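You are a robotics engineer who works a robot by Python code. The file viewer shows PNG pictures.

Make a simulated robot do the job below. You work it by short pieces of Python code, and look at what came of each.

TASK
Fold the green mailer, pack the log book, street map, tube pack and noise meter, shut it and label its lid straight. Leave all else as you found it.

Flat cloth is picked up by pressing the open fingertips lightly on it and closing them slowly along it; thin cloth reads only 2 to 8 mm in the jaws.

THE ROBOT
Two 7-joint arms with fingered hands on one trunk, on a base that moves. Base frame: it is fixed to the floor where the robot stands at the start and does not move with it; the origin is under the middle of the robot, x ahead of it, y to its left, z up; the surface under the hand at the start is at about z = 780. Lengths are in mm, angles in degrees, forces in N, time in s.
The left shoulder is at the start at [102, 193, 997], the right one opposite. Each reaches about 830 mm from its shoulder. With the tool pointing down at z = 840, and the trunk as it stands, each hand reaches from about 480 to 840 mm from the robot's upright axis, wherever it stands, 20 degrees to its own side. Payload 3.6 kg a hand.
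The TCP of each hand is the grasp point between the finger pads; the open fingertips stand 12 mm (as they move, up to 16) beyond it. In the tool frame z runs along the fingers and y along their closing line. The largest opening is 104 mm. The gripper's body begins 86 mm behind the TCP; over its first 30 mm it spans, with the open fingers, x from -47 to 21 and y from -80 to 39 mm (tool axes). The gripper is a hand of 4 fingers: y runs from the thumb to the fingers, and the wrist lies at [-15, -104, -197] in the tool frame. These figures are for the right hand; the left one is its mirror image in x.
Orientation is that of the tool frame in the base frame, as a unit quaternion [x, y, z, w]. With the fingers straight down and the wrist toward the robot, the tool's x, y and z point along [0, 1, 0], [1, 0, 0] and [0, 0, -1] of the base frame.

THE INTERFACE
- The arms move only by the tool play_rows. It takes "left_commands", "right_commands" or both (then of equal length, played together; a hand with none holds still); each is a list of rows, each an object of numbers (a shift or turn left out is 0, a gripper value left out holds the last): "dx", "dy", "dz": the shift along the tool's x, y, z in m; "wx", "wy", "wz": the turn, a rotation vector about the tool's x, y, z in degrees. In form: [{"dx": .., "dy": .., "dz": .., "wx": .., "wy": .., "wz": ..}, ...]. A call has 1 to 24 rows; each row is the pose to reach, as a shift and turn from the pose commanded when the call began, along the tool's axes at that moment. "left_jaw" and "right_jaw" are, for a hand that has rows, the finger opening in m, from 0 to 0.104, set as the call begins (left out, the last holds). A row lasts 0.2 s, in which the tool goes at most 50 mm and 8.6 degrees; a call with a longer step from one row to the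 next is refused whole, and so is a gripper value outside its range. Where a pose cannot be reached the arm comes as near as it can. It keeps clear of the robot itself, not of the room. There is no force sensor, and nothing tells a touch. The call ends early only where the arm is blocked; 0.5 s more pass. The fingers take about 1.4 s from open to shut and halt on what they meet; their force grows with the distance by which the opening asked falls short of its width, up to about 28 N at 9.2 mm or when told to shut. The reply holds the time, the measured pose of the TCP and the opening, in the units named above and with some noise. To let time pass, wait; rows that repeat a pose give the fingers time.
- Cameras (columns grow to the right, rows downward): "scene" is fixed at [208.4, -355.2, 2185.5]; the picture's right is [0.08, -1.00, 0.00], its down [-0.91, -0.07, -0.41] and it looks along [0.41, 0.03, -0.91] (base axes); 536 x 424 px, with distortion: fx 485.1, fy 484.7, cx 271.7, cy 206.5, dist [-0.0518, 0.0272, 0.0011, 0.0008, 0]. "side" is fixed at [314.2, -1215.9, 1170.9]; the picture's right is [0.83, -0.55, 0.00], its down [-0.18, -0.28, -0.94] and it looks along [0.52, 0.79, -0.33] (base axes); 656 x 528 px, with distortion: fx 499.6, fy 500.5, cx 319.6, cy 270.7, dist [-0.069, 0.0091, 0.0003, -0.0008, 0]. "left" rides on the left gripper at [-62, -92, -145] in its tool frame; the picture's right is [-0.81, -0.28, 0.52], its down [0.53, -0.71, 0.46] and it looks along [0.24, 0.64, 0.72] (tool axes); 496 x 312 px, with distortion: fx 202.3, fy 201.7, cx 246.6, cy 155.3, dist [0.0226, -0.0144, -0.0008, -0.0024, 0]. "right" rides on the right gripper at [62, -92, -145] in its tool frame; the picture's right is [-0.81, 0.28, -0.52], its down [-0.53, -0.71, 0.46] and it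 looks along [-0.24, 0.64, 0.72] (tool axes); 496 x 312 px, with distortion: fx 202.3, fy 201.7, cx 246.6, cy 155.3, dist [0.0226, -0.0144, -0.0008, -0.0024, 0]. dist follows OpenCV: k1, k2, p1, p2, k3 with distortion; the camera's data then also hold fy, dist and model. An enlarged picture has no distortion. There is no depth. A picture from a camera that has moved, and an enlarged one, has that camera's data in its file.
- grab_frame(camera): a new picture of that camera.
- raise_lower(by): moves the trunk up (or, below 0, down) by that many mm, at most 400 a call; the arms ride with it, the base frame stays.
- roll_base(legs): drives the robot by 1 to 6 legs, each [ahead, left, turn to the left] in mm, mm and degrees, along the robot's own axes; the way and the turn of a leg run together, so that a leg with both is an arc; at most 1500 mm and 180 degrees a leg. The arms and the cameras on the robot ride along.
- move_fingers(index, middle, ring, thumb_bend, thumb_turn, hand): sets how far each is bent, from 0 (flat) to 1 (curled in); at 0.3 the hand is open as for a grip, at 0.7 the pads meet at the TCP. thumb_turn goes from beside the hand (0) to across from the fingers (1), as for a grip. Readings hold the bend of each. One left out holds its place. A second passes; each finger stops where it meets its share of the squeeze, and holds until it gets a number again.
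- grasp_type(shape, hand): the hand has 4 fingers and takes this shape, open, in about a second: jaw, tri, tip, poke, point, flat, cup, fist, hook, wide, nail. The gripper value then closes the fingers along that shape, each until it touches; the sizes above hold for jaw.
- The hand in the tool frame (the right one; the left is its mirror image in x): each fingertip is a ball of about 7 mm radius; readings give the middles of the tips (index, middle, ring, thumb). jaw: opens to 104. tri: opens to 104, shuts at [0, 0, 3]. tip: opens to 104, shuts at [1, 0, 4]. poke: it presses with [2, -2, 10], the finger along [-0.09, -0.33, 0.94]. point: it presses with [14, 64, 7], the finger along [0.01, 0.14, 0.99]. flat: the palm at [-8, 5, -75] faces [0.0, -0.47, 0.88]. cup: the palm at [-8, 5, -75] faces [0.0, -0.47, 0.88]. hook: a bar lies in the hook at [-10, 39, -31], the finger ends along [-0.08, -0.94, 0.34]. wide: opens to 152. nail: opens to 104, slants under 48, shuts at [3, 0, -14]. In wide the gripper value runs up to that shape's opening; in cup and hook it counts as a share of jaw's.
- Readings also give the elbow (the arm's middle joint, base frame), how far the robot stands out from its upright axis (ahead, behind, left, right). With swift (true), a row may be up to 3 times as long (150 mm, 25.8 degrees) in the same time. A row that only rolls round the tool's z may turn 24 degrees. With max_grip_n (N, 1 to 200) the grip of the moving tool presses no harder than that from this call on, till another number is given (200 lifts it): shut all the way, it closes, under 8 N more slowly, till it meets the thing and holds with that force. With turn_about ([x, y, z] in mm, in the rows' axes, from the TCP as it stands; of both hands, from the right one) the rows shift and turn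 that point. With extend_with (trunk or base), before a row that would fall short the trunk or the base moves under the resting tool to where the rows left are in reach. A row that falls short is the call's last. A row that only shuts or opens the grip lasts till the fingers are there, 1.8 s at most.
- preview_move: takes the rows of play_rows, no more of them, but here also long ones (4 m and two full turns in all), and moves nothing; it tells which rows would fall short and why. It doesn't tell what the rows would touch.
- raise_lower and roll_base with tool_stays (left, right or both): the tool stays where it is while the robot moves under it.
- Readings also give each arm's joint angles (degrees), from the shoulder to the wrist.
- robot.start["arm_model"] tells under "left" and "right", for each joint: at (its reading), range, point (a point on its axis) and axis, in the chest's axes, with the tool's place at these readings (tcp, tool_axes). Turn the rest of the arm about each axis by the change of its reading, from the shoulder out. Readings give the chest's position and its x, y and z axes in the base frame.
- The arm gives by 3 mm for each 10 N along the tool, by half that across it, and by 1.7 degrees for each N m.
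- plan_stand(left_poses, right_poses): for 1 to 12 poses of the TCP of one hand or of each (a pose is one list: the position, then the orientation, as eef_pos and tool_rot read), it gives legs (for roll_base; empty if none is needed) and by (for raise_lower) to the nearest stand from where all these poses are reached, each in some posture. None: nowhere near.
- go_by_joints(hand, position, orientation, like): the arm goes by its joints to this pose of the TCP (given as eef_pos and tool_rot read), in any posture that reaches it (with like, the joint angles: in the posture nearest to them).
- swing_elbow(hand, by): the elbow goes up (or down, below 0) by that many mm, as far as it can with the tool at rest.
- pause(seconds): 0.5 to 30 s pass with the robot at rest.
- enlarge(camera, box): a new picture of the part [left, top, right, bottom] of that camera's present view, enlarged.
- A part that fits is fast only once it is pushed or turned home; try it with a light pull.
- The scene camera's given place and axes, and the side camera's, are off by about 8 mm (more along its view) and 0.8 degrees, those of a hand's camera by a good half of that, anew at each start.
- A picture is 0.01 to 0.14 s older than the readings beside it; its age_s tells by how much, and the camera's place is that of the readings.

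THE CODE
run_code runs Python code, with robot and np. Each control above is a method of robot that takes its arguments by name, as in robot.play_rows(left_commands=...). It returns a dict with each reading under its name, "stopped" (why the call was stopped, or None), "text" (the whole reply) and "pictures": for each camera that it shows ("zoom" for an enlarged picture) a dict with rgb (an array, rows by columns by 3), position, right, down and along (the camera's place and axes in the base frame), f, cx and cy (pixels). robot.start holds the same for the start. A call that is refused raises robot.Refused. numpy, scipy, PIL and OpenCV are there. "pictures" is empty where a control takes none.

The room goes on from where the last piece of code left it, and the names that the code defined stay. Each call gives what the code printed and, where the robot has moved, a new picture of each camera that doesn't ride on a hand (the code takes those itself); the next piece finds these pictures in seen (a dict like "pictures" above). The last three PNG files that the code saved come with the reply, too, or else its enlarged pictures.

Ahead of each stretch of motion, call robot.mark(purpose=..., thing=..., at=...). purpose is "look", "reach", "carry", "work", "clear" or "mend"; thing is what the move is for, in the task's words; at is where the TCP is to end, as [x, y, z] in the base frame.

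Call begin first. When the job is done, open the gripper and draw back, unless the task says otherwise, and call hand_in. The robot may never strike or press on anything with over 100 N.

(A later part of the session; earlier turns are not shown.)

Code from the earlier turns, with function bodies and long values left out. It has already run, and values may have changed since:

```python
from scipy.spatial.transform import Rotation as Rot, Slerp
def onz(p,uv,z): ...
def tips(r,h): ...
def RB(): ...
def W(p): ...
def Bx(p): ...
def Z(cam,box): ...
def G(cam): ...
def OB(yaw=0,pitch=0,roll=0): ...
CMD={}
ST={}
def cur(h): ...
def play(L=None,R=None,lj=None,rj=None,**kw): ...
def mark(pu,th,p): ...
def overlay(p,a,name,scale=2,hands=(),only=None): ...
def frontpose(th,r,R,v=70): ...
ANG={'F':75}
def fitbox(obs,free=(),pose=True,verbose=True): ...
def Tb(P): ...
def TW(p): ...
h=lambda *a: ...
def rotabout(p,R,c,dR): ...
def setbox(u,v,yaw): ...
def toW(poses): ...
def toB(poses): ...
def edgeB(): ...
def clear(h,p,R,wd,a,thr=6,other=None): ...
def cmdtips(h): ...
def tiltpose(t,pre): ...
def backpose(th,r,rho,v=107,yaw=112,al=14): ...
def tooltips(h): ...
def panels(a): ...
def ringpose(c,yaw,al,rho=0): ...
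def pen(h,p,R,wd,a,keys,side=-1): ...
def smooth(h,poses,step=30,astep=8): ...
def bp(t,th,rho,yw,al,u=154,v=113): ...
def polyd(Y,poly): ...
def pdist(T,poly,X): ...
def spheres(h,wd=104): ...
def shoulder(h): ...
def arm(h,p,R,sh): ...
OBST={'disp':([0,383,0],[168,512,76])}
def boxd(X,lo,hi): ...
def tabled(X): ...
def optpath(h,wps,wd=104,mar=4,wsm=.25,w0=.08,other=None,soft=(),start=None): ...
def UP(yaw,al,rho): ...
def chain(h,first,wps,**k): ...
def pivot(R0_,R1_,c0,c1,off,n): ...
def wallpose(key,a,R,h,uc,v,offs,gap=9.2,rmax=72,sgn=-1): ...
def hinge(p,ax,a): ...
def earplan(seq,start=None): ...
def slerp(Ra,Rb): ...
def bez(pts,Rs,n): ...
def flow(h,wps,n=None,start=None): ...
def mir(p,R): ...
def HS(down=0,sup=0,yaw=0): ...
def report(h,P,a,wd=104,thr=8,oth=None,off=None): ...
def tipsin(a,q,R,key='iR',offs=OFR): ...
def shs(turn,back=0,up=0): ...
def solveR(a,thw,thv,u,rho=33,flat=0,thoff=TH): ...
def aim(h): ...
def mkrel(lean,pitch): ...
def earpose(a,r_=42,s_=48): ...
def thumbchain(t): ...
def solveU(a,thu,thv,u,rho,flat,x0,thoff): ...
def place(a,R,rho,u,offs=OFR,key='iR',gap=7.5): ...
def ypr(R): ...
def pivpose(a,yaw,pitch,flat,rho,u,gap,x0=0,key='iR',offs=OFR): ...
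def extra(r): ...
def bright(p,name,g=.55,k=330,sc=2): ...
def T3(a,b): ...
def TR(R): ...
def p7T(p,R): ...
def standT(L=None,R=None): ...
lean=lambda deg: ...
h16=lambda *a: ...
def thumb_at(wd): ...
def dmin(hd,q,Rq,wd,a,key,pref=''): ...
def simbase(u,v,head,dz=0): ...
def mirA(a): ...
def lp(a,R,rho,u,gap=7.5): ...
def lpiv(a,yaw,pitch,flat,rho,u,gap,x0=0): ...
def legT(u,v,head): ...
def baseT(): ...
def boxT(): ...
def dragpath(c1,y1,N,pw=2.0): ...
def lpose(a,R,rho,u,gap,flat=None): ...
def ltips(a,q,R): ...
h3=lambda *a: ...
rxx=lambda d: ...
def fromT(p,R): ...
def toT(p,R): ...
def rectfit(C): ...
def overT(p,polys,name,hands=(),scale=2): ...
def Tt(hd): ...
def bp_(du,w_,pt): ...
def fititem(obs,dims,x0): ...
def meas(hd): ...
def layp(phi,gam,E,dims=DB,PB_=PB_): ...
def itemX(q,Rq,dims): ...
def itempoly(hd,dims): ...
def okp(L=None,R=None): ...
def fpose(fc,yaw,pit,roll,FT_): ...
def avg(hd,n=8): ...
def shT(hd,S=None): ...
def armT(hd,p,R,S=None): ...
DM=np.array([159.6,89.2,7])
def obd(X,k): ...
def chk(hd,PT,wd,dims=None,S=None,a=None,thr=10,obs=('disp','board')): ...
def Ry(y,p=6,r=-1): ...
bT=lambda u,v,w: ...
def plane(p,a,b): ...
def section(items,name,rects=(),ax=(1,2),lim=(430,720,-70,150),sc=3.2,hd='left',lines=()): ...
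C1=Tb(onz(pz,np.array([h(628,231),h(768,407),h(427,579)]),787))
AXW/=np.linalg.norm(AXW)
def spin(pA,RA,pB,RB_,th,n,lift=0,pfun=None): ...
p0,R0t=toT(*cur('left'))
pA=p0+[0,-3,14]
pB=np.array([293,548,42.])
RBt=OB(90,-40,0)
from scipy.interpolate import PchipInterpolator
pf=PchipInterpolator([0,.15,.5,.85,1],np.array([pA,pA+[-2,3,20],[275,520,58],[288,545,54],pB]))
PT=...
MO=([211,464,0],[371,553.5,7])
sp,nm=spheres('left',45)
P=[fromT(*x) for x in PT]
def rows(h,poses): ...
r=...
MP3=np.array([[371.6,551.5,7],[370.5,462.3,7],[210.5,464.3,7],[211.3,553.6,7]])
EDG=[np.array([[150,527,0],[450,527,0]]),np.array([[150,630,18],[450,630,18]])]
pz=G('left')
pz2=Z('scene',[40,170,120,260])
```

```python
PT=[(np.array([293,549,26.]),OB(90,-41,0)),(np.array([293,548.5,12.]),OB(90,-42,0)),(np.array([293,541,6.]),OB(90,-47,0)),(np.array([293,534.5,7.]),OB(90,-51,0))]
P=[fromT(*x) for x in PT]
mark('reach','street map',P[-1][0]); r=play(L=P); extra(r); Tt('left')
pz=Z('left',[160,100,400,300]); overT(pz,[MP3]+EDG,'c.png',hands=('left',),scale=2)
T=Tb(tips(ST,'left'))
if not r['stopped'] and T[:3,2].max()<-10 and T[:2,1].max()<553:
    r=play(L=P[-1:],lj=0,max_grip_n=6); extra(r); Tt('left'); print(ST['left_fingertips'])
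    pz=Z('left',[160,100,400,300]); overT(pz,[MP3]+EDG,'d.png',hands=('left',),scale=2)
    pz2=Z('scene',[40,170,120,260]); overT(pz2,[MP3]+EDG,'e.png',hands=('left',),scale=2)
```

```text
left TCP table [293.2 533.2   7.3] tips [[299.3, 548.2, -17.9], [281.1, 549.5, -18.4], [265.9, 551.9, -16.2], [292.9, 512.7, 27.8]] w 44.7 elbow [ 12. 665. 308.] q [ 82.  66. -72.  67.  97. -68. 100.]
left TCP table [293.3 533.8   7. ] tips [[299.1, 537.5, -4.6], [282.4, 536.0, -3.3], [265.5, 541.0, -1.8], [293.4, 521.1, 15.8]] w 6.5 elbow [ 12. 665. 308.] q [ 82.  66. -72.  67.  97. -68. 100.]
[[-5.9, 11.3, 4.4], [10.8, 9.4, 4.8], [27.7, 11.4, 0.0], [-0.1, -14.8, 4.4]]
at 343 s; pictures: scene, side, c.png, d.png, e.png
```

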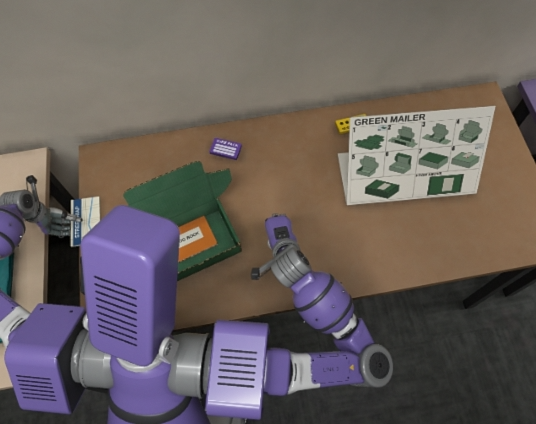

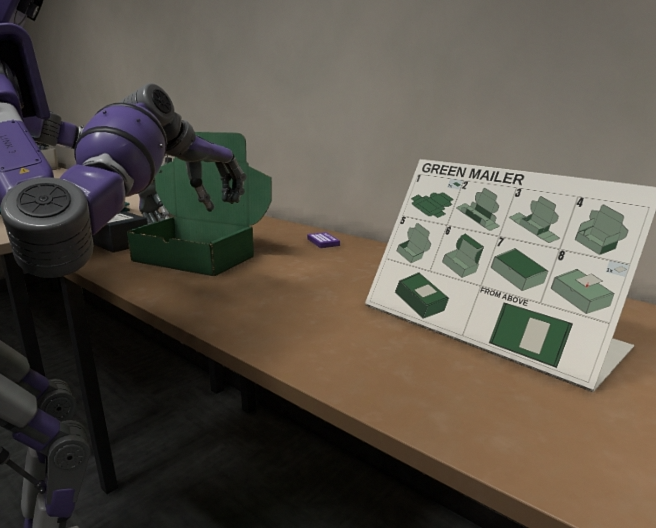

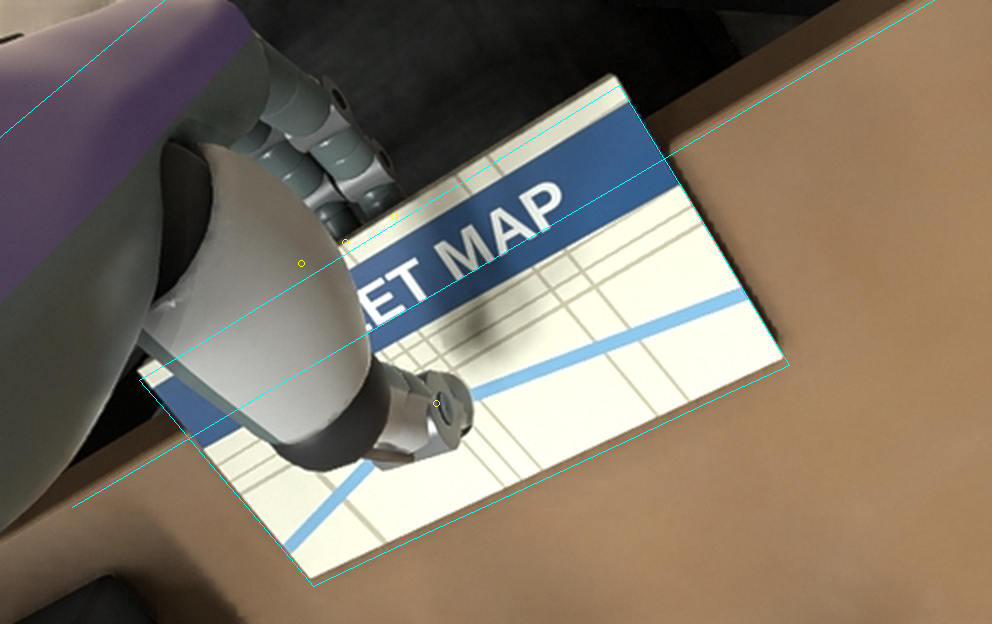

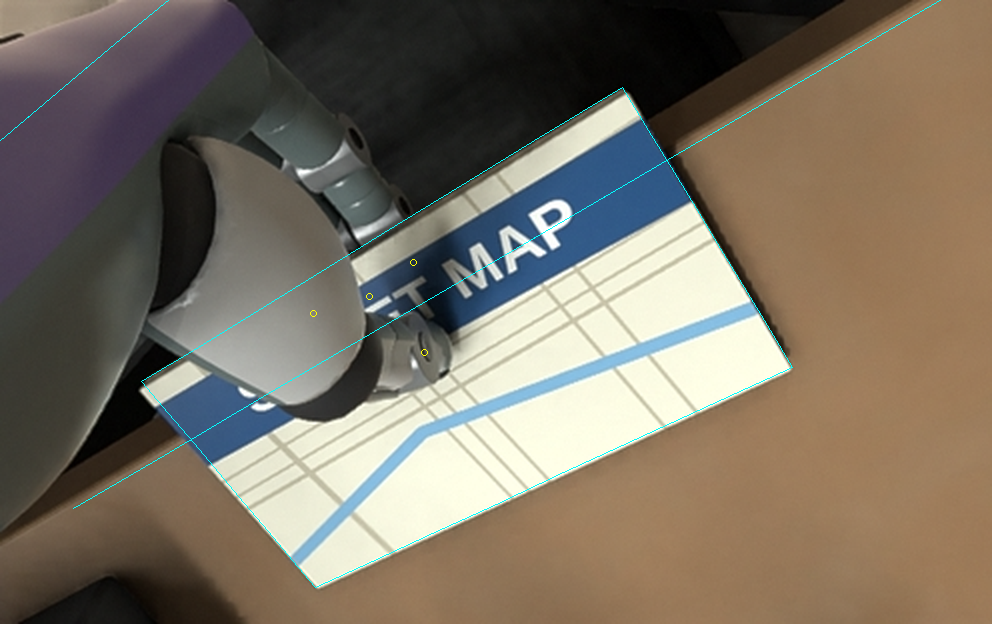

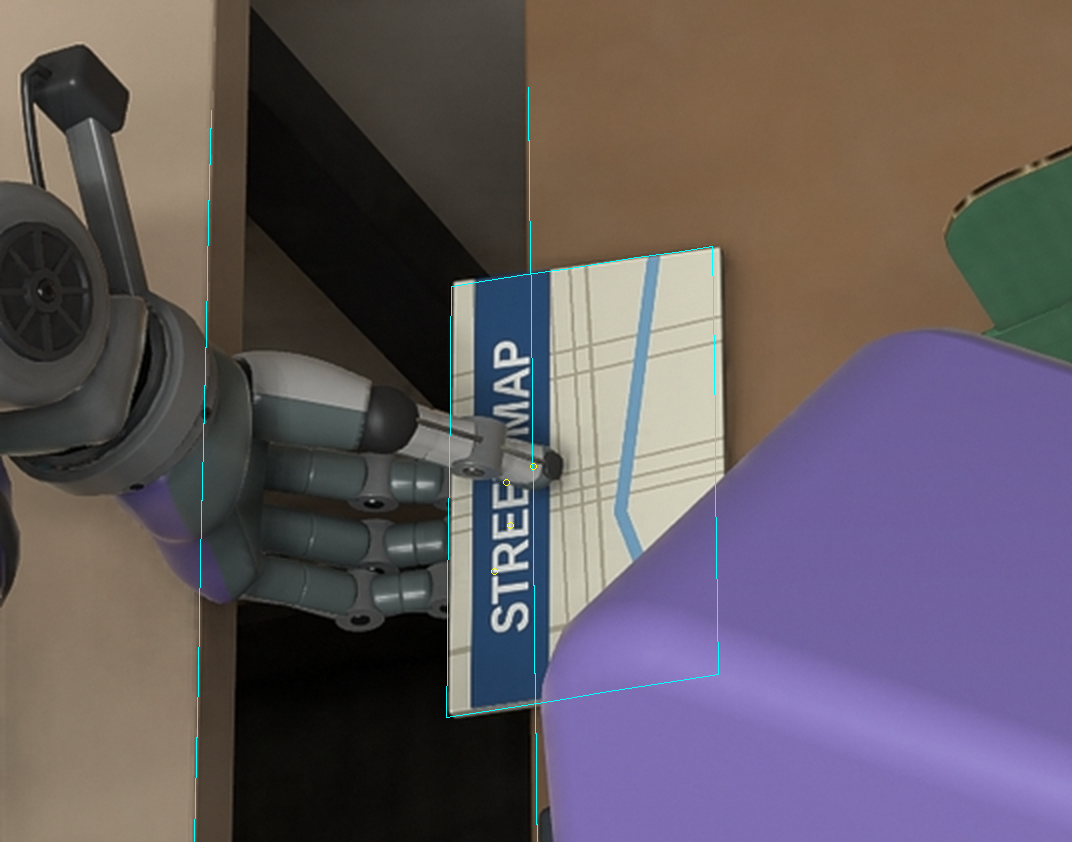

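```python
Rg=OB(90,-51,0)
PT=[(np.array([293,v,z*1.]),Rg) for v,z in [(534,13),(532,22),(528,33),(522,45),(514,57),(505,70)]]
P=[fromT(*x) for x in PT]
mark('carry','street map',P[-1][0]); r=play(L=P,max_grip_n=9); extra(r); Tt('left'); print(ST['left_fingertips'])
pz=G('left'); overT(pz,[MP3]+EDG,'d.png',hands=('left',),scale=2)
pz2=Z('scene',[50,170,130,260]); overT(pz2,[MP3]+EDG,'e.png',hands=('left',),scale=2)
```

```text
left TCP table [294.  502.5  68.2] tips [[298.8, 504.9, 60.6], [283.2, 504.3, 61.2], [266.7, 511.5, 58.8], [295.3, 494.3, 72.7]] w 4.8 elbow [  9. 674. 329.] q [ 87.  68. -69.  78.  94. -75. 110.]
[[-4.8, 7.4, 2.9], [10.8, 6.6, 3.0], [27.2, 13.1, -1.1], [-1.3, -8.6, 3.5]]
at 345 s; pictures: scene, side, d.png, e.png
```

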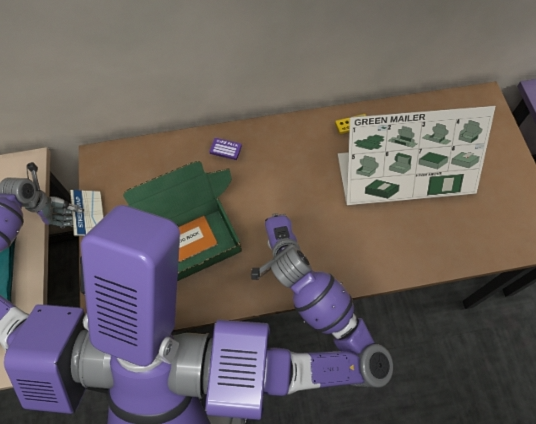

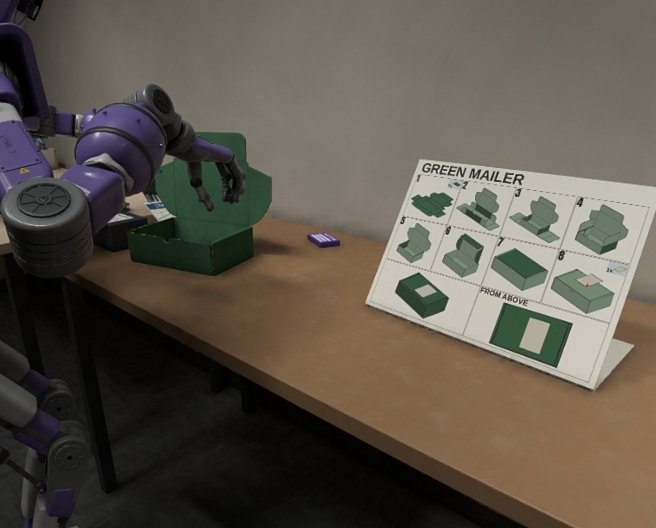

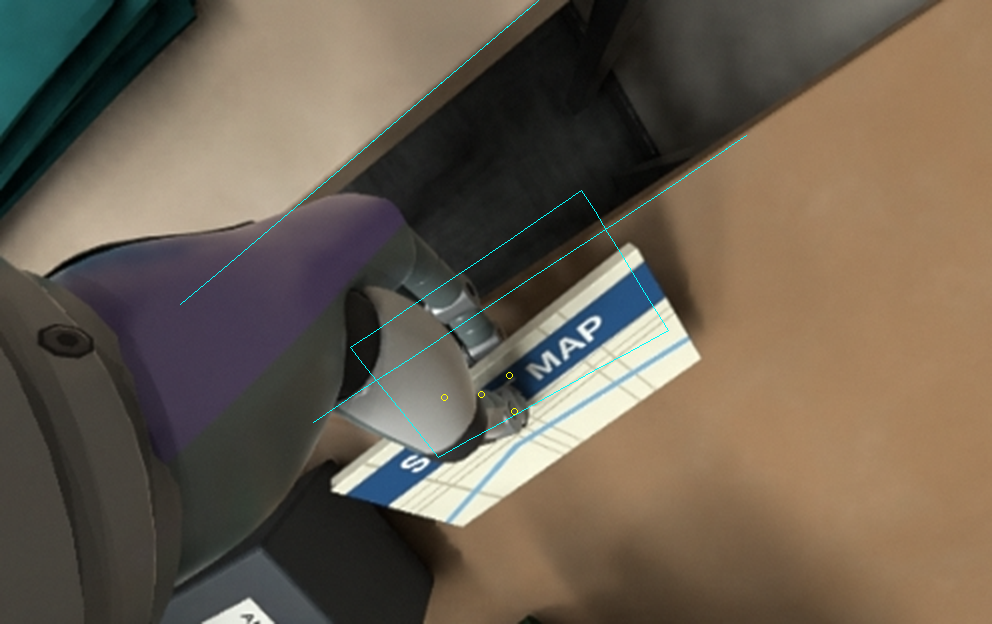

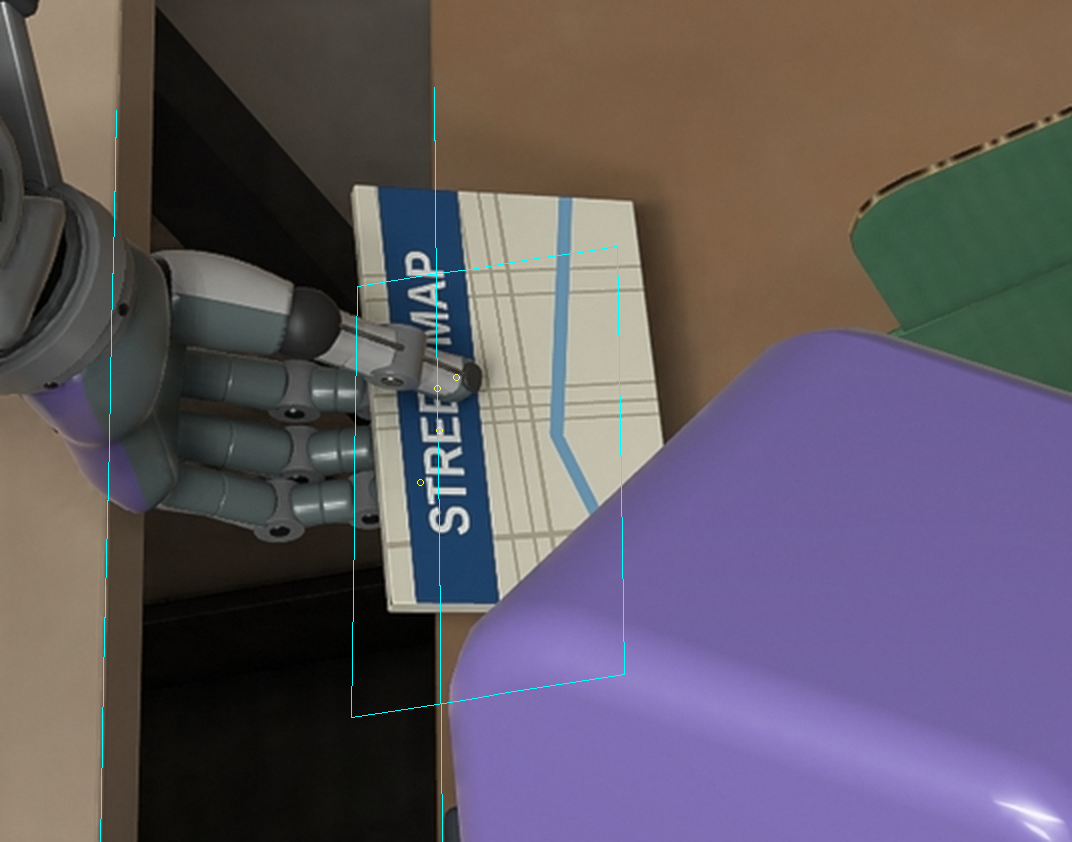

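```python
cM,RM=fititem([(pz,h(640,250),(1,1,1)),(pz,h(700,356),(1,-1,1)),(pz,h(463,526),(-1,-1,1)),(pz,h(333,489),(-1,1,1)),(pz2,h(354,185),(1,1,1)),(pz2,h(633,202),(1,-1,1)),(pz2,h(390,604),(-1,1,1))],DM,[290,480,55,25,0,0])
print(cM,RM.as_euler('xyz',degrees=True))
pt,Rt=meas('left'); relc=Rt.inv().apply(cM-pt); relR=Rt.inv()*RM; print(relc,relR.as_matrix().round(2))
print('tcp in map',RM.inv().apply(pt-cM),'tips in map',RM.inv().apply(Tb(tips(ST,'left'))-cM).round(1))
print(np.array(itempoly('left',DM)).round(1))
print(ST['stands out'] if 'stands out' in ST else [k for k in ST])
```

```text
res [-0.6 -0.6  0.6  0.6 -0.1 -0.5 -0.1  0.3  0.5  0.1 -0.4  0.4  0.2 -0.5]
[293.5 482.5  54.1] [32.4  4.1  5.4]
[ 0.5 -1.7 24.4] [[-1.   0.  -0.1]
 [ 0.1  0.1 -1. ]
 [-0.  -1.  -0.1]]
tcp in map [ 1.3 24.3  1.4] tips in map [[  6.9  22.1  -5.8]
 [ -8.7  22.6  -6.7]
 [-24.2  28.1 -14.4]
 [  1.6  19.8   9.6]]
[[[371.3 525.8  75.2]
  [375.  450.5  27.5]
  [216.5 435.5  39. ]
  [212.8 510.8  86.7]]

 [[370.5 529.5  69.3]
  [374.2 454.2  21.6]
  [215.7 439.2  33.1]
  [212.  514.5  80.8]]]
[578.0, 260.0, 556.0, 537.0]
at 345 s; pictures: none, as the robot has not moved
```

```python
BRD=np.array([[197,-314,0],[345,-327,268],[300,-760,268],[155,-745,0]],float)   # board face (table frame)
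def segd(X,a,b):
    d=b-a; t=np.clip(((X-a)@d)/(d@d),0,1); return np.linalg.norm(X-(a+t[:,None]*d),axis=1)
def quadd(X,Q):
    n=np.cross(Q[1]-Q[0],Q[3]-Q[0]); n/=np.linalg.norm(n); ins=np.ones(len(X),bool)
    for i in range(4): ins&=(np.cross(Q[(i+1)%4]-Q[i],X-Q[i])@n>=0)
    de=np.min([segd(X,Q[i],Q[(i+1)%4]) for i in range(4)],0); return np.where(ins,np.abs((X-Q[0])@n),de)
def margins(hd,p,R,wd,S,a=None,Pn=None):
    wr,el,D,q6,ball=armT(hd,p,R,S); sp,nm=spheres(hd,wd); big=sp[:,3]>=14
    X=np.r_[p+R.apply(sp[big,:3]),[el,el*.7+wr*.3,ball]]; rr=np.r_[sp[big,3],62,55,72]
    XB=Bx(TW(X)); Pn=Pn or panels(a or ANG)
    db=min((pdist(T,poly,XB)-rr).min() for k,(T,poly) in Pn.items() if k in('lid','tuck','dR','dL','oR','oL','F','B'))
    return dict(D=D,q6=q6,box=db,board=(quadd(X,BRD)-rr).min(),tab=(X[:,2]-rr).min(),disp=(obd(X,'disp')-rr).min())
Pn=panels(ANG)
fm=lambda m:' '.join(f'{k} {v:.0f}' for k,v in m.items())
for st in [(-275,55,20,0),(-275,55,20,-80),(-275,100,20,0),(-260,90,10,0),(-260,130,0,0),(-290,40,35,0)]:
    S=simbase(*st); print(st,'shoulders',shT('left',S)[0].round(),shT('right',S)[0].round())
    print('  map ',fm(margins('left',bT(-20,0,60),OB(16,-25),7,S,Pn=Pn)))
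    for y,rl in[(-26,-15),(-26,15),(-8,15),(-8,-15),(64,0)]: print('  tube',y,rl,fm(margins('right',np.array([470,33,12.]),OB(y,0,rl),80,S,Pn=Pn)))
    for y,rl in[(0,-55),(-15,-40),(-20,-50),(0,55)]: print('  meter',y,rl,fm(margins('right',np.array([485,-385,14.]),OB(y,0,rl),80,S,Pn=Pn)))
    print('  put ',fm(margins('right',bT(0,-20,30),OB(16),80,S,Pn=Pn)))
```

```text
(-275, 55, 20, 0) shoulders [-274.  260.  393.] [-142. -102.  393.]
  map  D 409 q6 109 box 34 board 444 tab 94 disp 60
  tube -26 -15 D 605 q6 70 box -42 board 286 tab 73 disp 307
  tube -26 15 D 541 q6 60 box -0 board 188 tab 73 disp 361
  tube -8 15 D 543 q6 51 box 28 board 177 tab 73 disp 372
  tube -8 -15 D 578 q6 66 box -57 board 241 tab 73 disp 315
  tube 64 0 D 610 q6 59 box 58 board 168 tab 76 disp 436
  meter 0 -55 D 596 q6 40 box 180 board 27 tab 26 disp 549
  meter -15 -40 D 615 q6 48 box 193 board 19 tab 60 disp 555
  meter -20 -50 D 637 q6 57 box 172 board 48 tab 40 disp 538
  meter 0 55 D 746 q6 76 box 327 board -38 tab 24 disp 652
  put  D 340 q6 93 box 44 board 217 tab 58 disp 192
(-275, 55, 20, -80) shoulders [-274.  260.  313.] [-142. -102.  313.]
  map  D 395 q6 119 box 34 board 444 tab 52 disp 5
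  tube -26 -15 D 586 q6 82 box -46 board 248 tab 73 disp 306
  tube -26 15 D 518 q6 72 box 2 board 152 tab 73 disp 361
  tube -8 15 D 520 q6 63 box 32 board 140 tab 73 disp 372
  tube -8 -15 D 557 q6 78 box -61 board 204 tab 73 disp 315
  tube 64 0 D 591 q6 67 box 60 board 162 tab 76 disp 436
  meter 0 -55 D 567 q6 53 box 193 board 12 tab 26 disp 561
  meter -15 -40 D 592 q6 56 box 196 board 14 tab 60 disp 555
  meter -20 -50 D 611 q6 60 box 171 board 48 tab 40 disp 528
  meter 0 55 D 720 q6 79 box 311 board -34 tab 24 disp 647
  put  D 309 q6 107 box 27 board 191 tab -1 disp 192
(-275, 100, 20, 0) shoulders [-274.  305.  393.] [-142.  -57.  393.]
  map  D 420 q6 110 box 34 board 444 tab 91 disp 49
  tube -26 -15 D 591 q6 71 box -45 board 288 tab 73 disp 303
  tube -26 15 D 533 q6 59 box -4 board 203 tab 73 disp 361
  tube -8 15 D 538 q6 50 box 22 board 190 tab 73 disp 372
  tube -8 -15 D 565 q6 67 box -62 board 245 tab 73 disp 315
  tube 64 0 D 609 q6 62 box 51 board 176 tab 76 disp 436
  meter 0 -55 D 607 q6 34 box 170 board 37 tab 26 disp 522
  meter -15 -40 D 627 q6 44 box 185 board 27 tab 60 disp 531
  meter -20 -50 D 646 q6 53 box 165 board 55 tab 40 disp 514
  meter 0 55 D 774 q6 79 box 299 board -35 tab 24 disp 618
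  put  D 313 q6 91 box 44 board 227 tab 63 disp 192
(-260, 90, 10, 0) shoulders [-223.  292.  393.] [-157.  -87.  393.]
  map  D 370 q6 113 box 34 board 444 tab 85 disp 24
  tube -26 -15 D 613 q6 69 box -43 board 297 tab 73 disp 303
  tube -26 15 D 551 q6 58 box -5 board 209 tab 73 disp 361
  tube -8 15 D 554 q6 49 box 22 board 191 tab 73 disp 372
  tube -8 -15 D 586 q6 63 box -57 board 265 tab 73 disp 315
  tube 64 0 D 623 q6 61 box 55 board 171 tab 76 disp 436
  meter 0 -55 D 612 q6 37 box 176 board 32 tab 26 disp 537
  meter -15 -40 D 632 q6 47 box 190 board 21 tab 60 disp 547
  meter -20 -50 D 652 q6 56 box 170 board 50 tab 40 disp 529
  meter 0 55 D 765 q6 77 box 321 board -38 tab 24 disp 641
  put  D 340 q6 91 box 44 board 241 tab 51 disp 192
(-260, 130, 0, 0) shoulders [-188.  322.  393.] [-189.  -63.  393.]
  map  D 349 q6 115 box 34 board 444 tab 83 disp 8
  tube -26 -15 D 635 q6 67 box -46 board 319 tab 73 disp 296
  tube -26 15 D 577 q6 50 box -15 board 237 tab 73 disp 359
  tube -8 15 D 582 q6 43 box 8 board 209 tab 73 disp 372
  tube -8 -15 D 609 q6 55 box -56 board 301 tab 73 disp 311
  tube 64 0 D 653 q6 63 box 50 board 177 tab 76 disp 436
  meter 0 -55 D 646 q6 35 box 171 board 36 tab 26 disp 521
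  meter -15 -40 D 668 q6 46 box 187 board 25 tab 60 disp 531
  meter -20 -50 D 687 q6 54 box 166 board 54 tab 40 disp 514
  meter 0 55 D 803 q6 77 box 311 board -37 tab 24 disp 620
  put  D 347 q6 87 box 44 board 278 tab 49 disp 192
(-290, 40, 35, 0) shoulders [-342.  239.  393.] [-121.  -77.  393.]
  map  D 471 q6 103 box 34 board 444 tab 111 disp 115
  tube -26 -15 D 578 q6 78 box -42 board 252 tab 73 disp 312
  tube -26 15 D 517 q6 62 box 3 board 174 tab 73 disp 361
  tube -8 15 D 521 q6 53 box 31 board 166 tab 73 disp 372
  tube -8 -15 D 551 q6 72 box -58 board 215 tab 73 disp 315
  tube 64 0 D 589 q6 61 box 60 board 165 tab 76 disp 436
  meter 0 -55 D 584 q6 42 box 182 board 25 tab 26 disp 552
  meter -15 -40 D 603 q6 46 box 188 board 23 tab 60 disp 543
  meter -20 -50 D 622 q6 54 box 168 board 52 tab 40 disp 526
  meter 0 55 D 747 q6 80 box 303 board -35 tab 24 disp 629
  put  D 312 q6 94 box 44 board 195 tab 73 disp 192
at 345 s; pictures: none, as the robot has not moved
```

```python
def mapR(tilt,yawB=0):
    "hand rotation (table) with the map's long side along box v and its far edge toward the front, tilt from level"
    Rm=Rot.from_euler('z',boxT()[1]+yawB-90,degrees=True)*Rot.from_euler('x',tilt,degrees=True); return Rm*relR.inv(),Rm
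def mapP(tilt,uE,wE,v=0):
    "far bottom edge at box (uE,v,wE)"
    R,Rm=mapR(tilt); c=bT(uE,v,wE)-Rm.apply([0,-DM[1]/2,-DM[2]/2]); return c-R.apply(relc),R
for t in (60,50,40,30):
    p,R=mapP(t,-55,3.5); q,Rq=fromT(p,R); print(t,q.round(),'z',Rq.apply([0,0,1]).round(2),clear('left',q,Rq,7,ANG,15),fm(margins('left',p,R,7,ST,Pn=Pn)))
Rc1=mapR(52)[0]
wp=[(np.array([280,500,112.]),OB(84,-46,0)),(np.array([205,490,160.]),OB(60,-36,0)),(np.array([118,440,165.]),OB(32,-32,0)),(bT(-12,170,165),Rc1),(bT(-12,40,155),Rc1),(bT(-12,2,115),Rc1),mapP(52,-57,16)]
P=flow('left',[fromT(*x) for x in wp]); PT=[toT(*x) for x in P]
chk('left',PT,7,DM,obs=('disp','teal')); okp(L=P)
```

```text
60 [-25.  -1.  66.] z [-0.4  0.  -0.9]  D 393 q6 113 box 38 board 452 tab 96 disp 20
50 [-14.  -1.  59.] z [-0.5  0.  -0.8]  D 423 q6 109 box 15 board 449 tab 107 disp 33
40 [-5. -1. 52.] z [-0.7  0.  -0.7] B/rg2:3 lid/palm:-5 tuck/wrist:-15 D 458 q6 106 box -15 board 448 tab 87 disp 44
30 [ 2. -1. 42.] z [-0.8  0.  -0.6] B/palm:-12 lid/wrist:-37 tuck/wrist:-43 D 495 q6 104 box -43 board 450 tab 64 disp 53
0 [282. 501. 108.] D485 q6 106 el [  2. 630. 233.] 
1 [266. 498. 128.] D468 q6 111 el [  3. 633. 236.]  item-disp:14
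2 [246. 496. 145.] D447 q6 115 el [ -1. 636. 236.]  item-disp:22
3 [223. 494. 156.] D424 q6 119 el [ -7. 640. 234.] 
4 [201. 489. 160.] D400 q6 121 el [-13. 642. 230.] 
5 [178. 480. 162.] D376 q6 123 el [-21. 644. 225.] 
6 [155. 467. 164.] D351 q6 124 el [-26. 644. 220.] 
7 [133. 452. 165.] D327 q6 125 el [-28. 642. 216.]  item-dL:8
8 [115. 437. 165.] D307 q6 126 el [-26. 638. 213.]  item-dL:8
9 [ 99. 410. 165.] D291 q6 126 el [-16. 627. 210.] 
10 [ 89. 374. 165.] D284 q6 126 el [  3. 606. 208.] 
11 [ 90. 340. 165.] D292 q6 125 el [ 24. 580. 208.] 
12 [100. 305. 164.] D312 q6 125 el [ 43. 549. 209.] 
13 [111. 266. 162.] D337 q6 124 el [ 58. 514. 209.] 
14 [121. 229. 157.] D364 q6 123 el [ 67. 480. 210.] 
15 [130. 197. 144.] D388 q6 121 el [ 68. 453. 207.]  arm-tuck:23
16 [136. 178. 111.] D407 q6 116 el [ 57. 441. 192.]  arm-tuck:23
17 [130. 174.  73.] D413 q6 112 el [ 41. 442. 173.]  arm-disp:35 item-base:13
['every row is in reach']
at 345 s; pictures: scene, side
```

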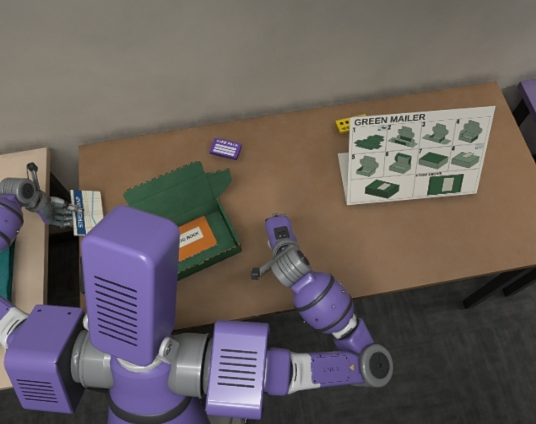

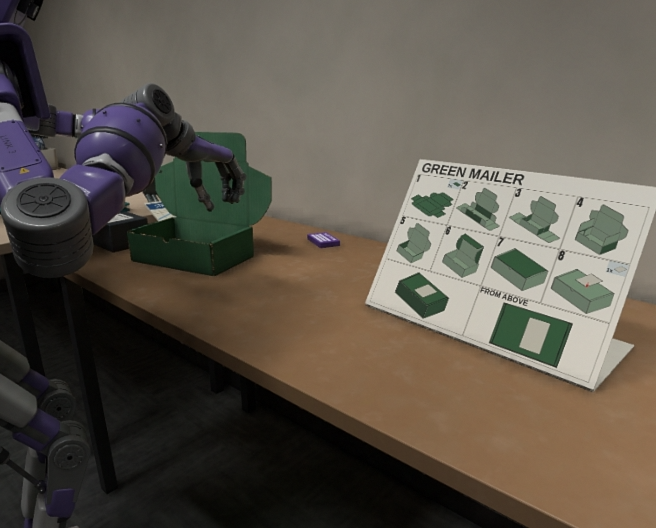

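```python
Rc1=mapR(61)[0]
wp=[(np.array([292,503,112.]),OB(86,-48,0)),(np.array([225,500,163.]),OB(66,-37,0)),(np.array([120,468,170.]),OB(36,-30,0)),(bT(-28,205,170),Rc1),(bT(-30,50,165),Rc1),(bT(-27,1,125),mapR(59)[0]),mapP(57,-56,16)]
P=flow('left',[fromT(*x) for x in wp],n=21); PT=[toT(*x) for x in P]
chk('left',PT,7,DM,obs=('disp','teal'))
if okp(L=P):
    mark('carry','street map',P[-1][0]); r=play(L=P,max_grip_n=12); extra(r); Tt('left'); print(ST['left_fingertips'])
    pz=G('left'); overT(pz,itempoly('left',DM),'d.png',hands=('left',),scale=2); overlay(pz,ANG,'c.png')
```

```text
0 [292. 503. 107.] D496 q6 104 el [  7. 629. 236.] 
1 [285. 503. 129.] D487 q6 109 el [ 12. 629. 243.] 
2 [264. 504. 147.] D466 q6 114 el [  7. 634. 244.] 
3 [239. 503. 159.] D440 q6 118 el [ -0. 639. 241.] 
4 [217. 498. 164.] D416 q6 121 el [ -7. 642. 236.] 
5 [195. 491. 166.] D391 q6 122 el [-16. 644. 231.] 
6 [171. 484. 168.] D365 q6 124 el [-25. 647. 225.] 
7 [147. 477. 169.] D339 q6 125 el [-33. 649. 220.] 
8 [125. 470. 170.] D314 q6 126 el [-39. 650. 215.] 
9 [105. 459. 170.] D287 q6 127 el [-45. 649. 211.] 
10 [ 85. 437. 170.] D259 q6 127 el [-41. 644. 207.] 
11 [ 70. 410. 170.] D238 q6 128 el [-26. 631. 205.] 
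12 [ 64. 381. 170.] D229 q6 128 el [ -6. 610. 202.] 
13 [ 68. 355. 170.] D238 q6 129 el [ 13. 587. 201.] 
14 [ 77. 322. 169.] D257 q6 130 el [ 33. 554. 200.] 
15 [ 87. 284. 168.] D282 q6 130 el [ 49. 517. 200.] 
16 [ 97. 247. 167.] D310 q6 129 el [ 59. 482. 200.] 
17 [107. 215. 164.] D337 q6 128 el [ 64. 452. 201.] 
18 [117. 183. 143.] D368 q6 124 el [ 59. 430. 193.] 
19 [123. 173. 114.] D385 q6 119 el [ 48. 429. 181.] 
20 [126. 173.  76.] D398 q6 113 el [ 35. 437. 167.]  arm-disp:29 item-base:13
['left hand would fall short: row 13 (row 13: joint 4 at its end (1 is at the shoulder); short by 30.0 mm and 7.0 degrees; another posture of the arm reaches the last pose; with extend_with the robot looks for a place from which the rows are in reach)']
at 345 s; pictures: scene, side
```

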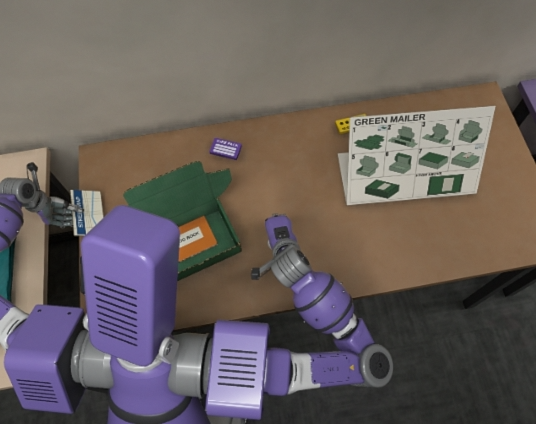

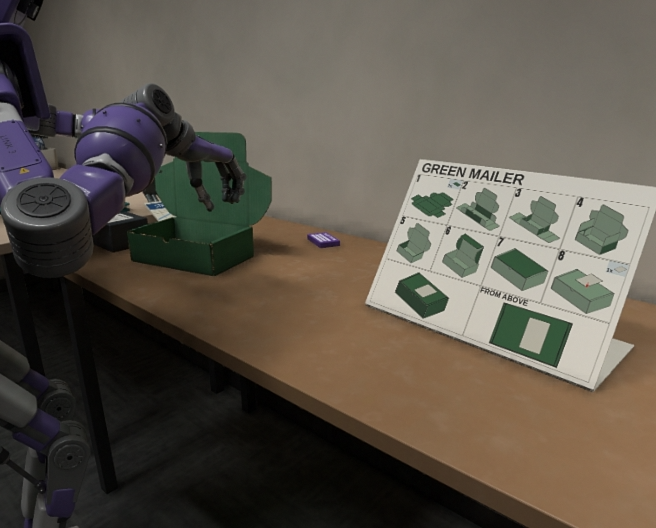

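```python
wp=[(np.array([292,503,112.]),OB(86,-48,0)),(np.array([225,500,163.]),OB(66,-38,0)),(np.array([122,466,168.]),OB(36,-36,0)),(bT(-20,205,168),mapR(51)[0]),(bT(-27,60,163),mapR(59)[0]),(bT(-27,1,125),mapR(59)[0]),mapP(57,-56,16)]
P=flow('left',[fromT(*x) for x in wp],n=21); PT=[toT(*x) for x in P]
chk('left',PT,7,DM,obs=('disp','teal'),thr=14)
if okp(L=P):
    mark('carry','street map',P[-1][0]); r=play(L=P,max_grip_n=12); extra(r); Tt('left'); print(ST['left_fingertips'])
    pz=G('left'); overT(pz,itempoly('left',DM),'d.png',hands=('left',),scale=2); overlay(pz,ANG,'c.png')
```

```text
0 [292. 503. 107.] D496 q6 104 el [  7. 629. 236.] 
1 [285. 503. 129.] D488 q6 109 el [ 12. 629. 243.] 
2 [265. 504. 147.] D467 q6 113 el [  7. 634. 244.] 
3 [240. 503. 160.] D442 q6 118 el [ -0. 639. 242.] 
4 [218. 498. 164.] D420 q6 120 el [ -7. 642. 237.] 
5 [195. 491. 165.] D400 q6 122 el [-15. 645. 232.] 
6 [172. 484. 167.] D378 q6 123 el [-24. 647. 226.] 
7 [149. 476. 168.] D356 q6 125 el [-31. 649. 221.] 
8 [127. 468. 168.] D335 q6 126 el [-37. 649. 217.] 
9 [108. 457. 168.] D314 q6 126 el [-40. 649. 213.] 
10 [ 91. 436. 168.] D293 q6 126 el [-36. 643. 210.] 
11 [ 77. 409. 168.] D277 q6 126 el [-23. 632. 209.] 
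12 [ 72. 382. 168.] D271 q6 126 el [ -5. 615. 208.] 
13 [ 75. 355. 168.] D274 q6 126 el [ 13. 594. 207.] 
14 [ 82. 322. 167.] D283 q6 127 el [ 33. 563. 206.] 
15 [ 91. 285. 166.] D299 q6 127 el [ 50. 526. 204.] 
16 [100. 249. 164.] D319 q6 128 el [ 60. 489. 203.] 
17 [109. 216. 160.] D343 q6 127 el [ 63. 458. 201.] 
18 [119. 183. 140.] D372 q6 123 el [ 58. 431. 193.] 
19 [122. 173. 114.] D385 q6 119 el [ 48. 428. 181.]  item-F:17
20 [126. 173.  76.] D398 q6 113 el [ 35. 437. 167.]  arm-disp:29 item-base:13 item-F:17
['every row is in reach']
left TCP table [128.6 171.3  77.5] tips [[135.8, 165.2, 71.5], [131.5, 182.7, 71.4], [136.2, 200.0, 72.0], [120.0, 170.1, 79.3]] w 3.8 elbow [112. 479. 310.] q [100.  28. -86. 108.  62. -91. 104.]
[[-7.1, 8.2, 2.9], [10.9, 6.8, 3.1], [27.2, 13.1, -1.1], [0.1, -8.6, 2.2]]
at 350 s; pictures: scene, side, d.png, c.png
```

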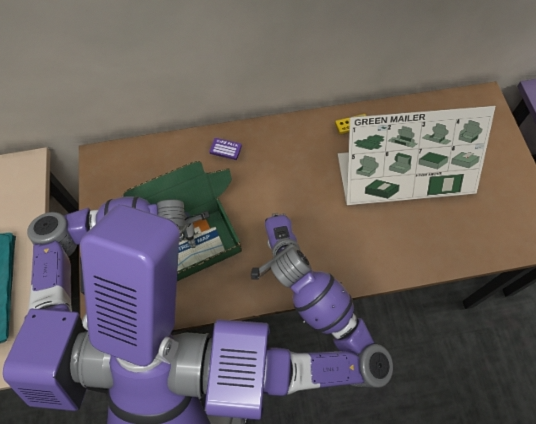

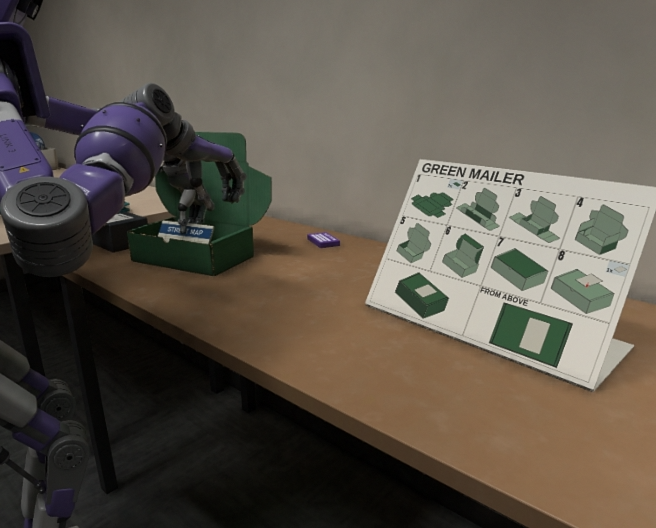

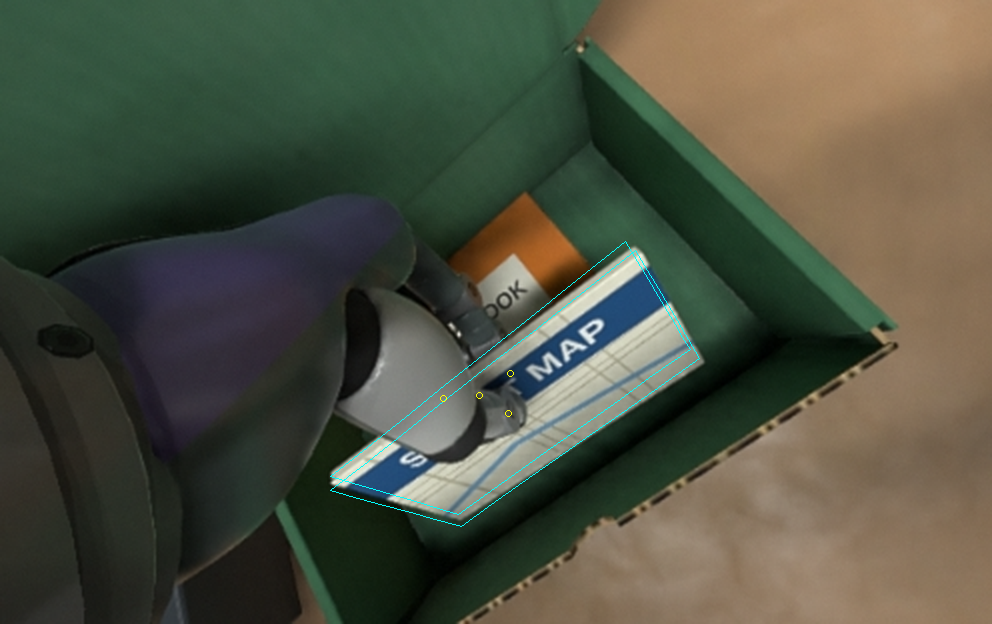

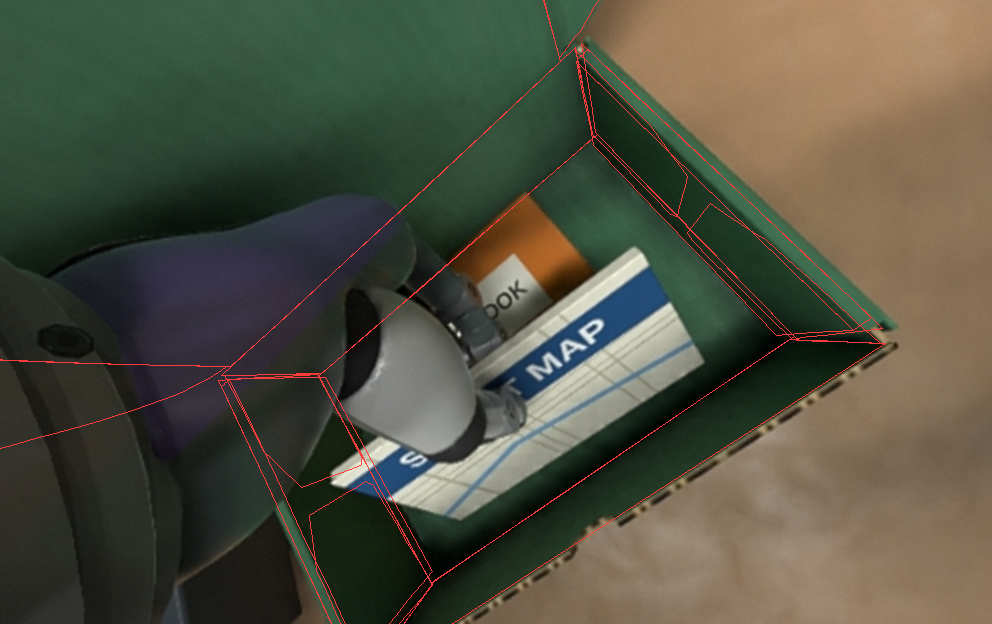

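```python
PT=[mapP(57,-57,7),mapP(56,-57,2.5)]
P=[fromT(*x) for x in PT]; mark('carry','street map',P[-1][0]); r=play(L=P); extra(r)
q0,Rq0=P[-1]; print(q0)
Rr=OB(0,-17,0); sl=Slerp([0,1],Rot.concatenate([Rq0,Rr]))
P=[(q0+(np.array([-1,0,42.])-q0)*t,sl(t)) for t in (.15,.35,.55,.75,.9,1)]
for (q,Rq),wd in zip(P,(15,30,45,60,75,84)): print(q.round(),clear('left',q,Rq,wd,ANG,10),(q+Rq.apply([0,wd/2+7,4])).round())
mark('clear','street map',P[-1][0]); r=play(L=P,lj=84,max_grip_n=200); extra(r); Tt('left')
pz=G('left'); overlay(pz,ANG,'c.png',only=('base',),hands=('left',))
```

```text
[-22.5  -1.3  62.4]
[-19.  -1.  59.]  [-8. -2. 49.]
[-15.  -1.  55.]  [ 4. -2. 43.]
[-11.  -1.  51.]  [15. -2. 37.]
[-6. -0. 47.]  [27. -1. 31.]
[-3. -0. 44.]  [38. -1. 26.]
[-1.  0. 42.]  [45.  0. 24.]
left TCP table [147.6 177.4  41.5] tips [[192.5, 184.8, 22.5], [186.2, 200.7, 22.8], [188.1, 216.8, 26.1], [100.5, 163.3, 53.4]] w 84.5 elbow [107. 471. 290.] q [ 97.  26. -91. 106.  51. -94. 112.]
at 352 s; pictures: scene, side, c.png
```

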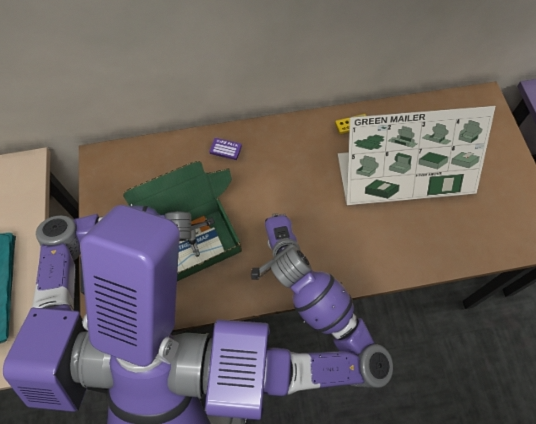

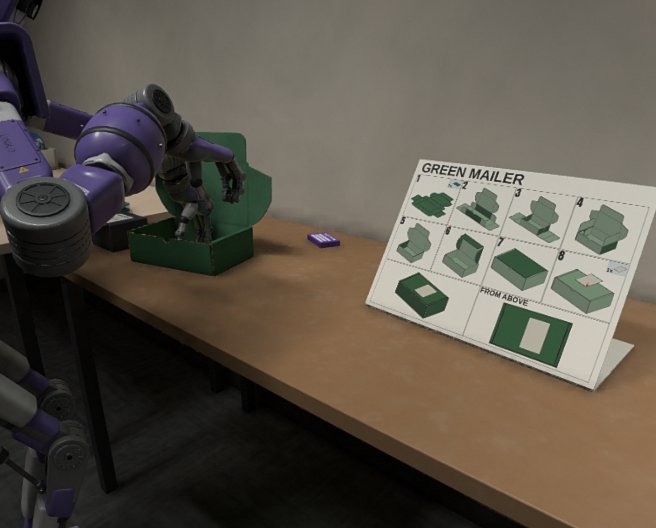

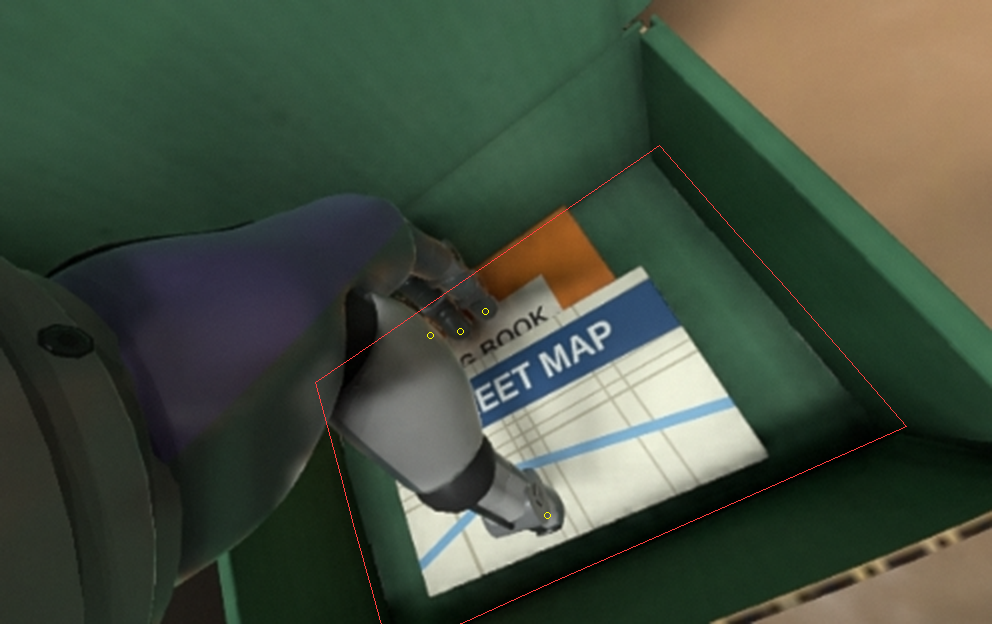

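```python
cM,RM=fititem([(pz,h(641,266),(1,1,1)),(pz,h(767,456),(1,-1,1)),(pz,h(430,596),(-1,-1,1))],DM,[*bT(-15,0,14),0,0,-74])
print(Bx(TW(cM)),(RB().inv()*TR(RM)).as_euler('xyz',degrees=True))
print(Bx(onz(pz,np.array([h(641,266),h(767,456),h(430,596)]),780+17.5)).round(1))
# where the hands go if they ride along
def ride(p,R,st):
    b,hd0=baseT(); dR=Rot.from_euler('z',st[2]-hd0,degrees=True); return np.r_[st[:2],0]+dR.apply(p-np.r_[b,0]),dR*R
S3=(-285,45,33)
print(legT(*S3))
def arc(leg,n=8):
    b,hd0=baseT(); o=[]
    for t in np.linspace(0,1,n+1):
        a_,l_,t_=np.array(leg)*t; th=np.radians(t_); V=np.eye(2) if abs(th)<1e-6 else np.array([[np.sin(th),-(1-np.cos(th))],[1-np.cos(th),np.sin(th)]])/th
        d=Rot.from_euler('z',hd0,degrees=True).apply(np.r_[V@[a_,l_],0]); o.append((b[0]+d[0],b[1]+d[1],hd0+t_))
    return o
for st in arc(legT(*S3)): print(np.round(st),'R',ride(*meas('right'),st)[0].round(),'L',ride(bT(-30,0,130),OB(16),st)[0].round())
```

```text
res [ 0.  0. -0.  0.  0. -0.]
[-19.2  -0.9  14.9] [  2.3   0.7 -92.1]
[[ 22.8 -82.6  17.5]
 [-66.6 -78.9  17.5]
 [-61.   80.4  17.5]]
[-17.18357940380253, -228.04045335006015, 47.76132156461503]
[-304.  266.  -15.] R [ 58. -58. 190.] L [119. 172. 130.]
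[-312.  239.   -9.] R [ 82. -46. 190.] L [118. 189. 130.]
[-317.  211.   -3.] R [105. -32. 190.] L [116. 206. 130.]
[-319.  182.    3.] R [125. -15. 190.] L [112. 222. 130.]
[-318.  154.    9.] R [144.   4. 190.] L [107. 238. 130.]
[-314.  125.   15.] R [161.  24. 190.] L [ 99. 254. 130.]
[-307.   98.   21.] R [176.  46. 190.] L [ 91. 268. 130.]
[-297.   71.   27.] R [188.  70. 190.] L [ 80. 282. 130.]
[-285.   45.   33.] R [198.  95. 190.] L [ 69. 294. 130.]
at 352 s; pictures: none, as the robot has not moved
```

```python
print(ST['right_fingertips'],ST['right_bend'],meas('right')[1].apply([0,0,1]).round(2),meas('right')[1].apply([0,1,0]).round(2))
def unride(p,R,st):
    b,hd0=baseT(); dR=Rot.from_euler('z',hd0-st[2],degrees=True); return np.r_[b,0]+dR.apply(p-np.r_[st[:2],0]),dR*R
S3=(-288,45,33); SS=simbase(*S3)
pR,RR=unride(np.array([275,-115,185.]),OB(8,12,8),S3); print(pR)
PR=flow('right',[fromT(pR,RR)]); PL=flow('left',[(np.array([-6,0,100.]),OB(0,-15,0)),(np.array([-22,45,148.]),OB(-4,-10,0)),(np.array([-22,95,155.]),OB(-12,-8,0))])
n=max(len(PR),len(PL)); PR=flow('right',[fromT(pR,RR)],n=n); print(n)
chk('left',[toT(*x) for x in PL],84); chk('right',[toT(*x) for x in PR],60)
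okp(L=PL,R=PR)
for st in arc(legT(*S3),6):
    S=simbase(*st); print(np.round(st)); chk('right',[ride(pR,RR,st)],80,S=S,thr=25); chk('left',[ride(*toT(*PL[-1]),st)],84,S=S,thr=25)
```

```text
[[4.8, 20.7, 3.9], [-11.5, 20.7, 4.2], [-27.2, 20.6, 0.3], [0.3, -21.4, 3.0]] [0.59, 0.59, 0.6, 0.61, 1.0] [ 0.2 -0.  -1. ] [ 1.  -0.   0.2]
[ -44.  -258.2  185. ]
6
0 [144. 179.  79.] D391 q6 116 el [ 26. 428. 162.]  arm-disp:24
1 [139. 180. 111.] D377 q6 121 el [ 36. 420. 171.]  arm-disp:33
2 [122. 201. 139.] D339 q6 127 el [ 39. 429. 173.]  arm-disp:35
3 [111. 230. 151.] D303 q6 129 el [ 37. 452. 172.]  arm-disp:34
4 [101. 265. 155.] D265 q6 128 el [ 29. 491. 171.]  arm-disp:33
0 [ 41. -93. 190.] D242 q6 80 el [-326. -171.  190.] 
1 [  24. -126.  189.] D244 q6 79 el [-352. -163.  187.] 
2 [   7. -159.  188.] D250 q6 78 el [-372. -154.  185.] 
3 [ -10. -192.  187.] D259 q6 78 el [-386. -144.  182.] 
4 [ -27. -225.  186.] D272 q6 79 el [-395. -136.  179.] 
5 [ -44. -258.  185.] D286 q6 79 el [-400. -131.  176.] 
['every row is in reach']
[-304.  266.  -15.]
0 [ -44. -258.  185.] D286 q6 79 el [-400. -131.  176.] 
0 [101. 265. 155.] D265 q6 128 el [ 29. 491. 171.]  arm-disp:33
[-314.  230.   -7.]
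0 [  16. -254.  185.] D286 q6 79 el [-354. -177.  176.] 
0 [ 86. 285. 155.] D265 q6 128 el [-16. 498. 171.]  arm-disp:34
[-319.  192.    1.]
0 [  74. -241.  185.] D286 q6 79 el [-303. -216.  176.] 
0 [ 70. 302. 155.] D265 q6 128 el [-61. 499. 171.] 
[-319.  154.    9.]
0 [ 131. -221.  185.] D286 q6 79 el [-246. -248.  176.] 
0 [ 51. 317. 155.] D265 q6 128 el [-106.  494.  171.] 
[-314.  116.   17.]
0 [ 183. -192.  185.] D286 q6 79 el [-186. -272.  176.] 
0 [ 30. 329. 155.] D265 q6 128 el [-150.  483.  171.] 
[-304.   80.   25.]
0 [ 232. -157.  185.] D286 q6 79 el [-123. -287.  176.] 
0 [  7. 338. 155.] D265 q6 128 el [-192.  465.  171.] 
[-288.   45.   33.]
0 [ 275. -115.  185.] D286 q6 79 el [ -59. -293.  176.] 
0 [-16. 344. 155.] D265 q6 128 el [-231.  442.  171.]
at 352 s; pictures: scene, side
```

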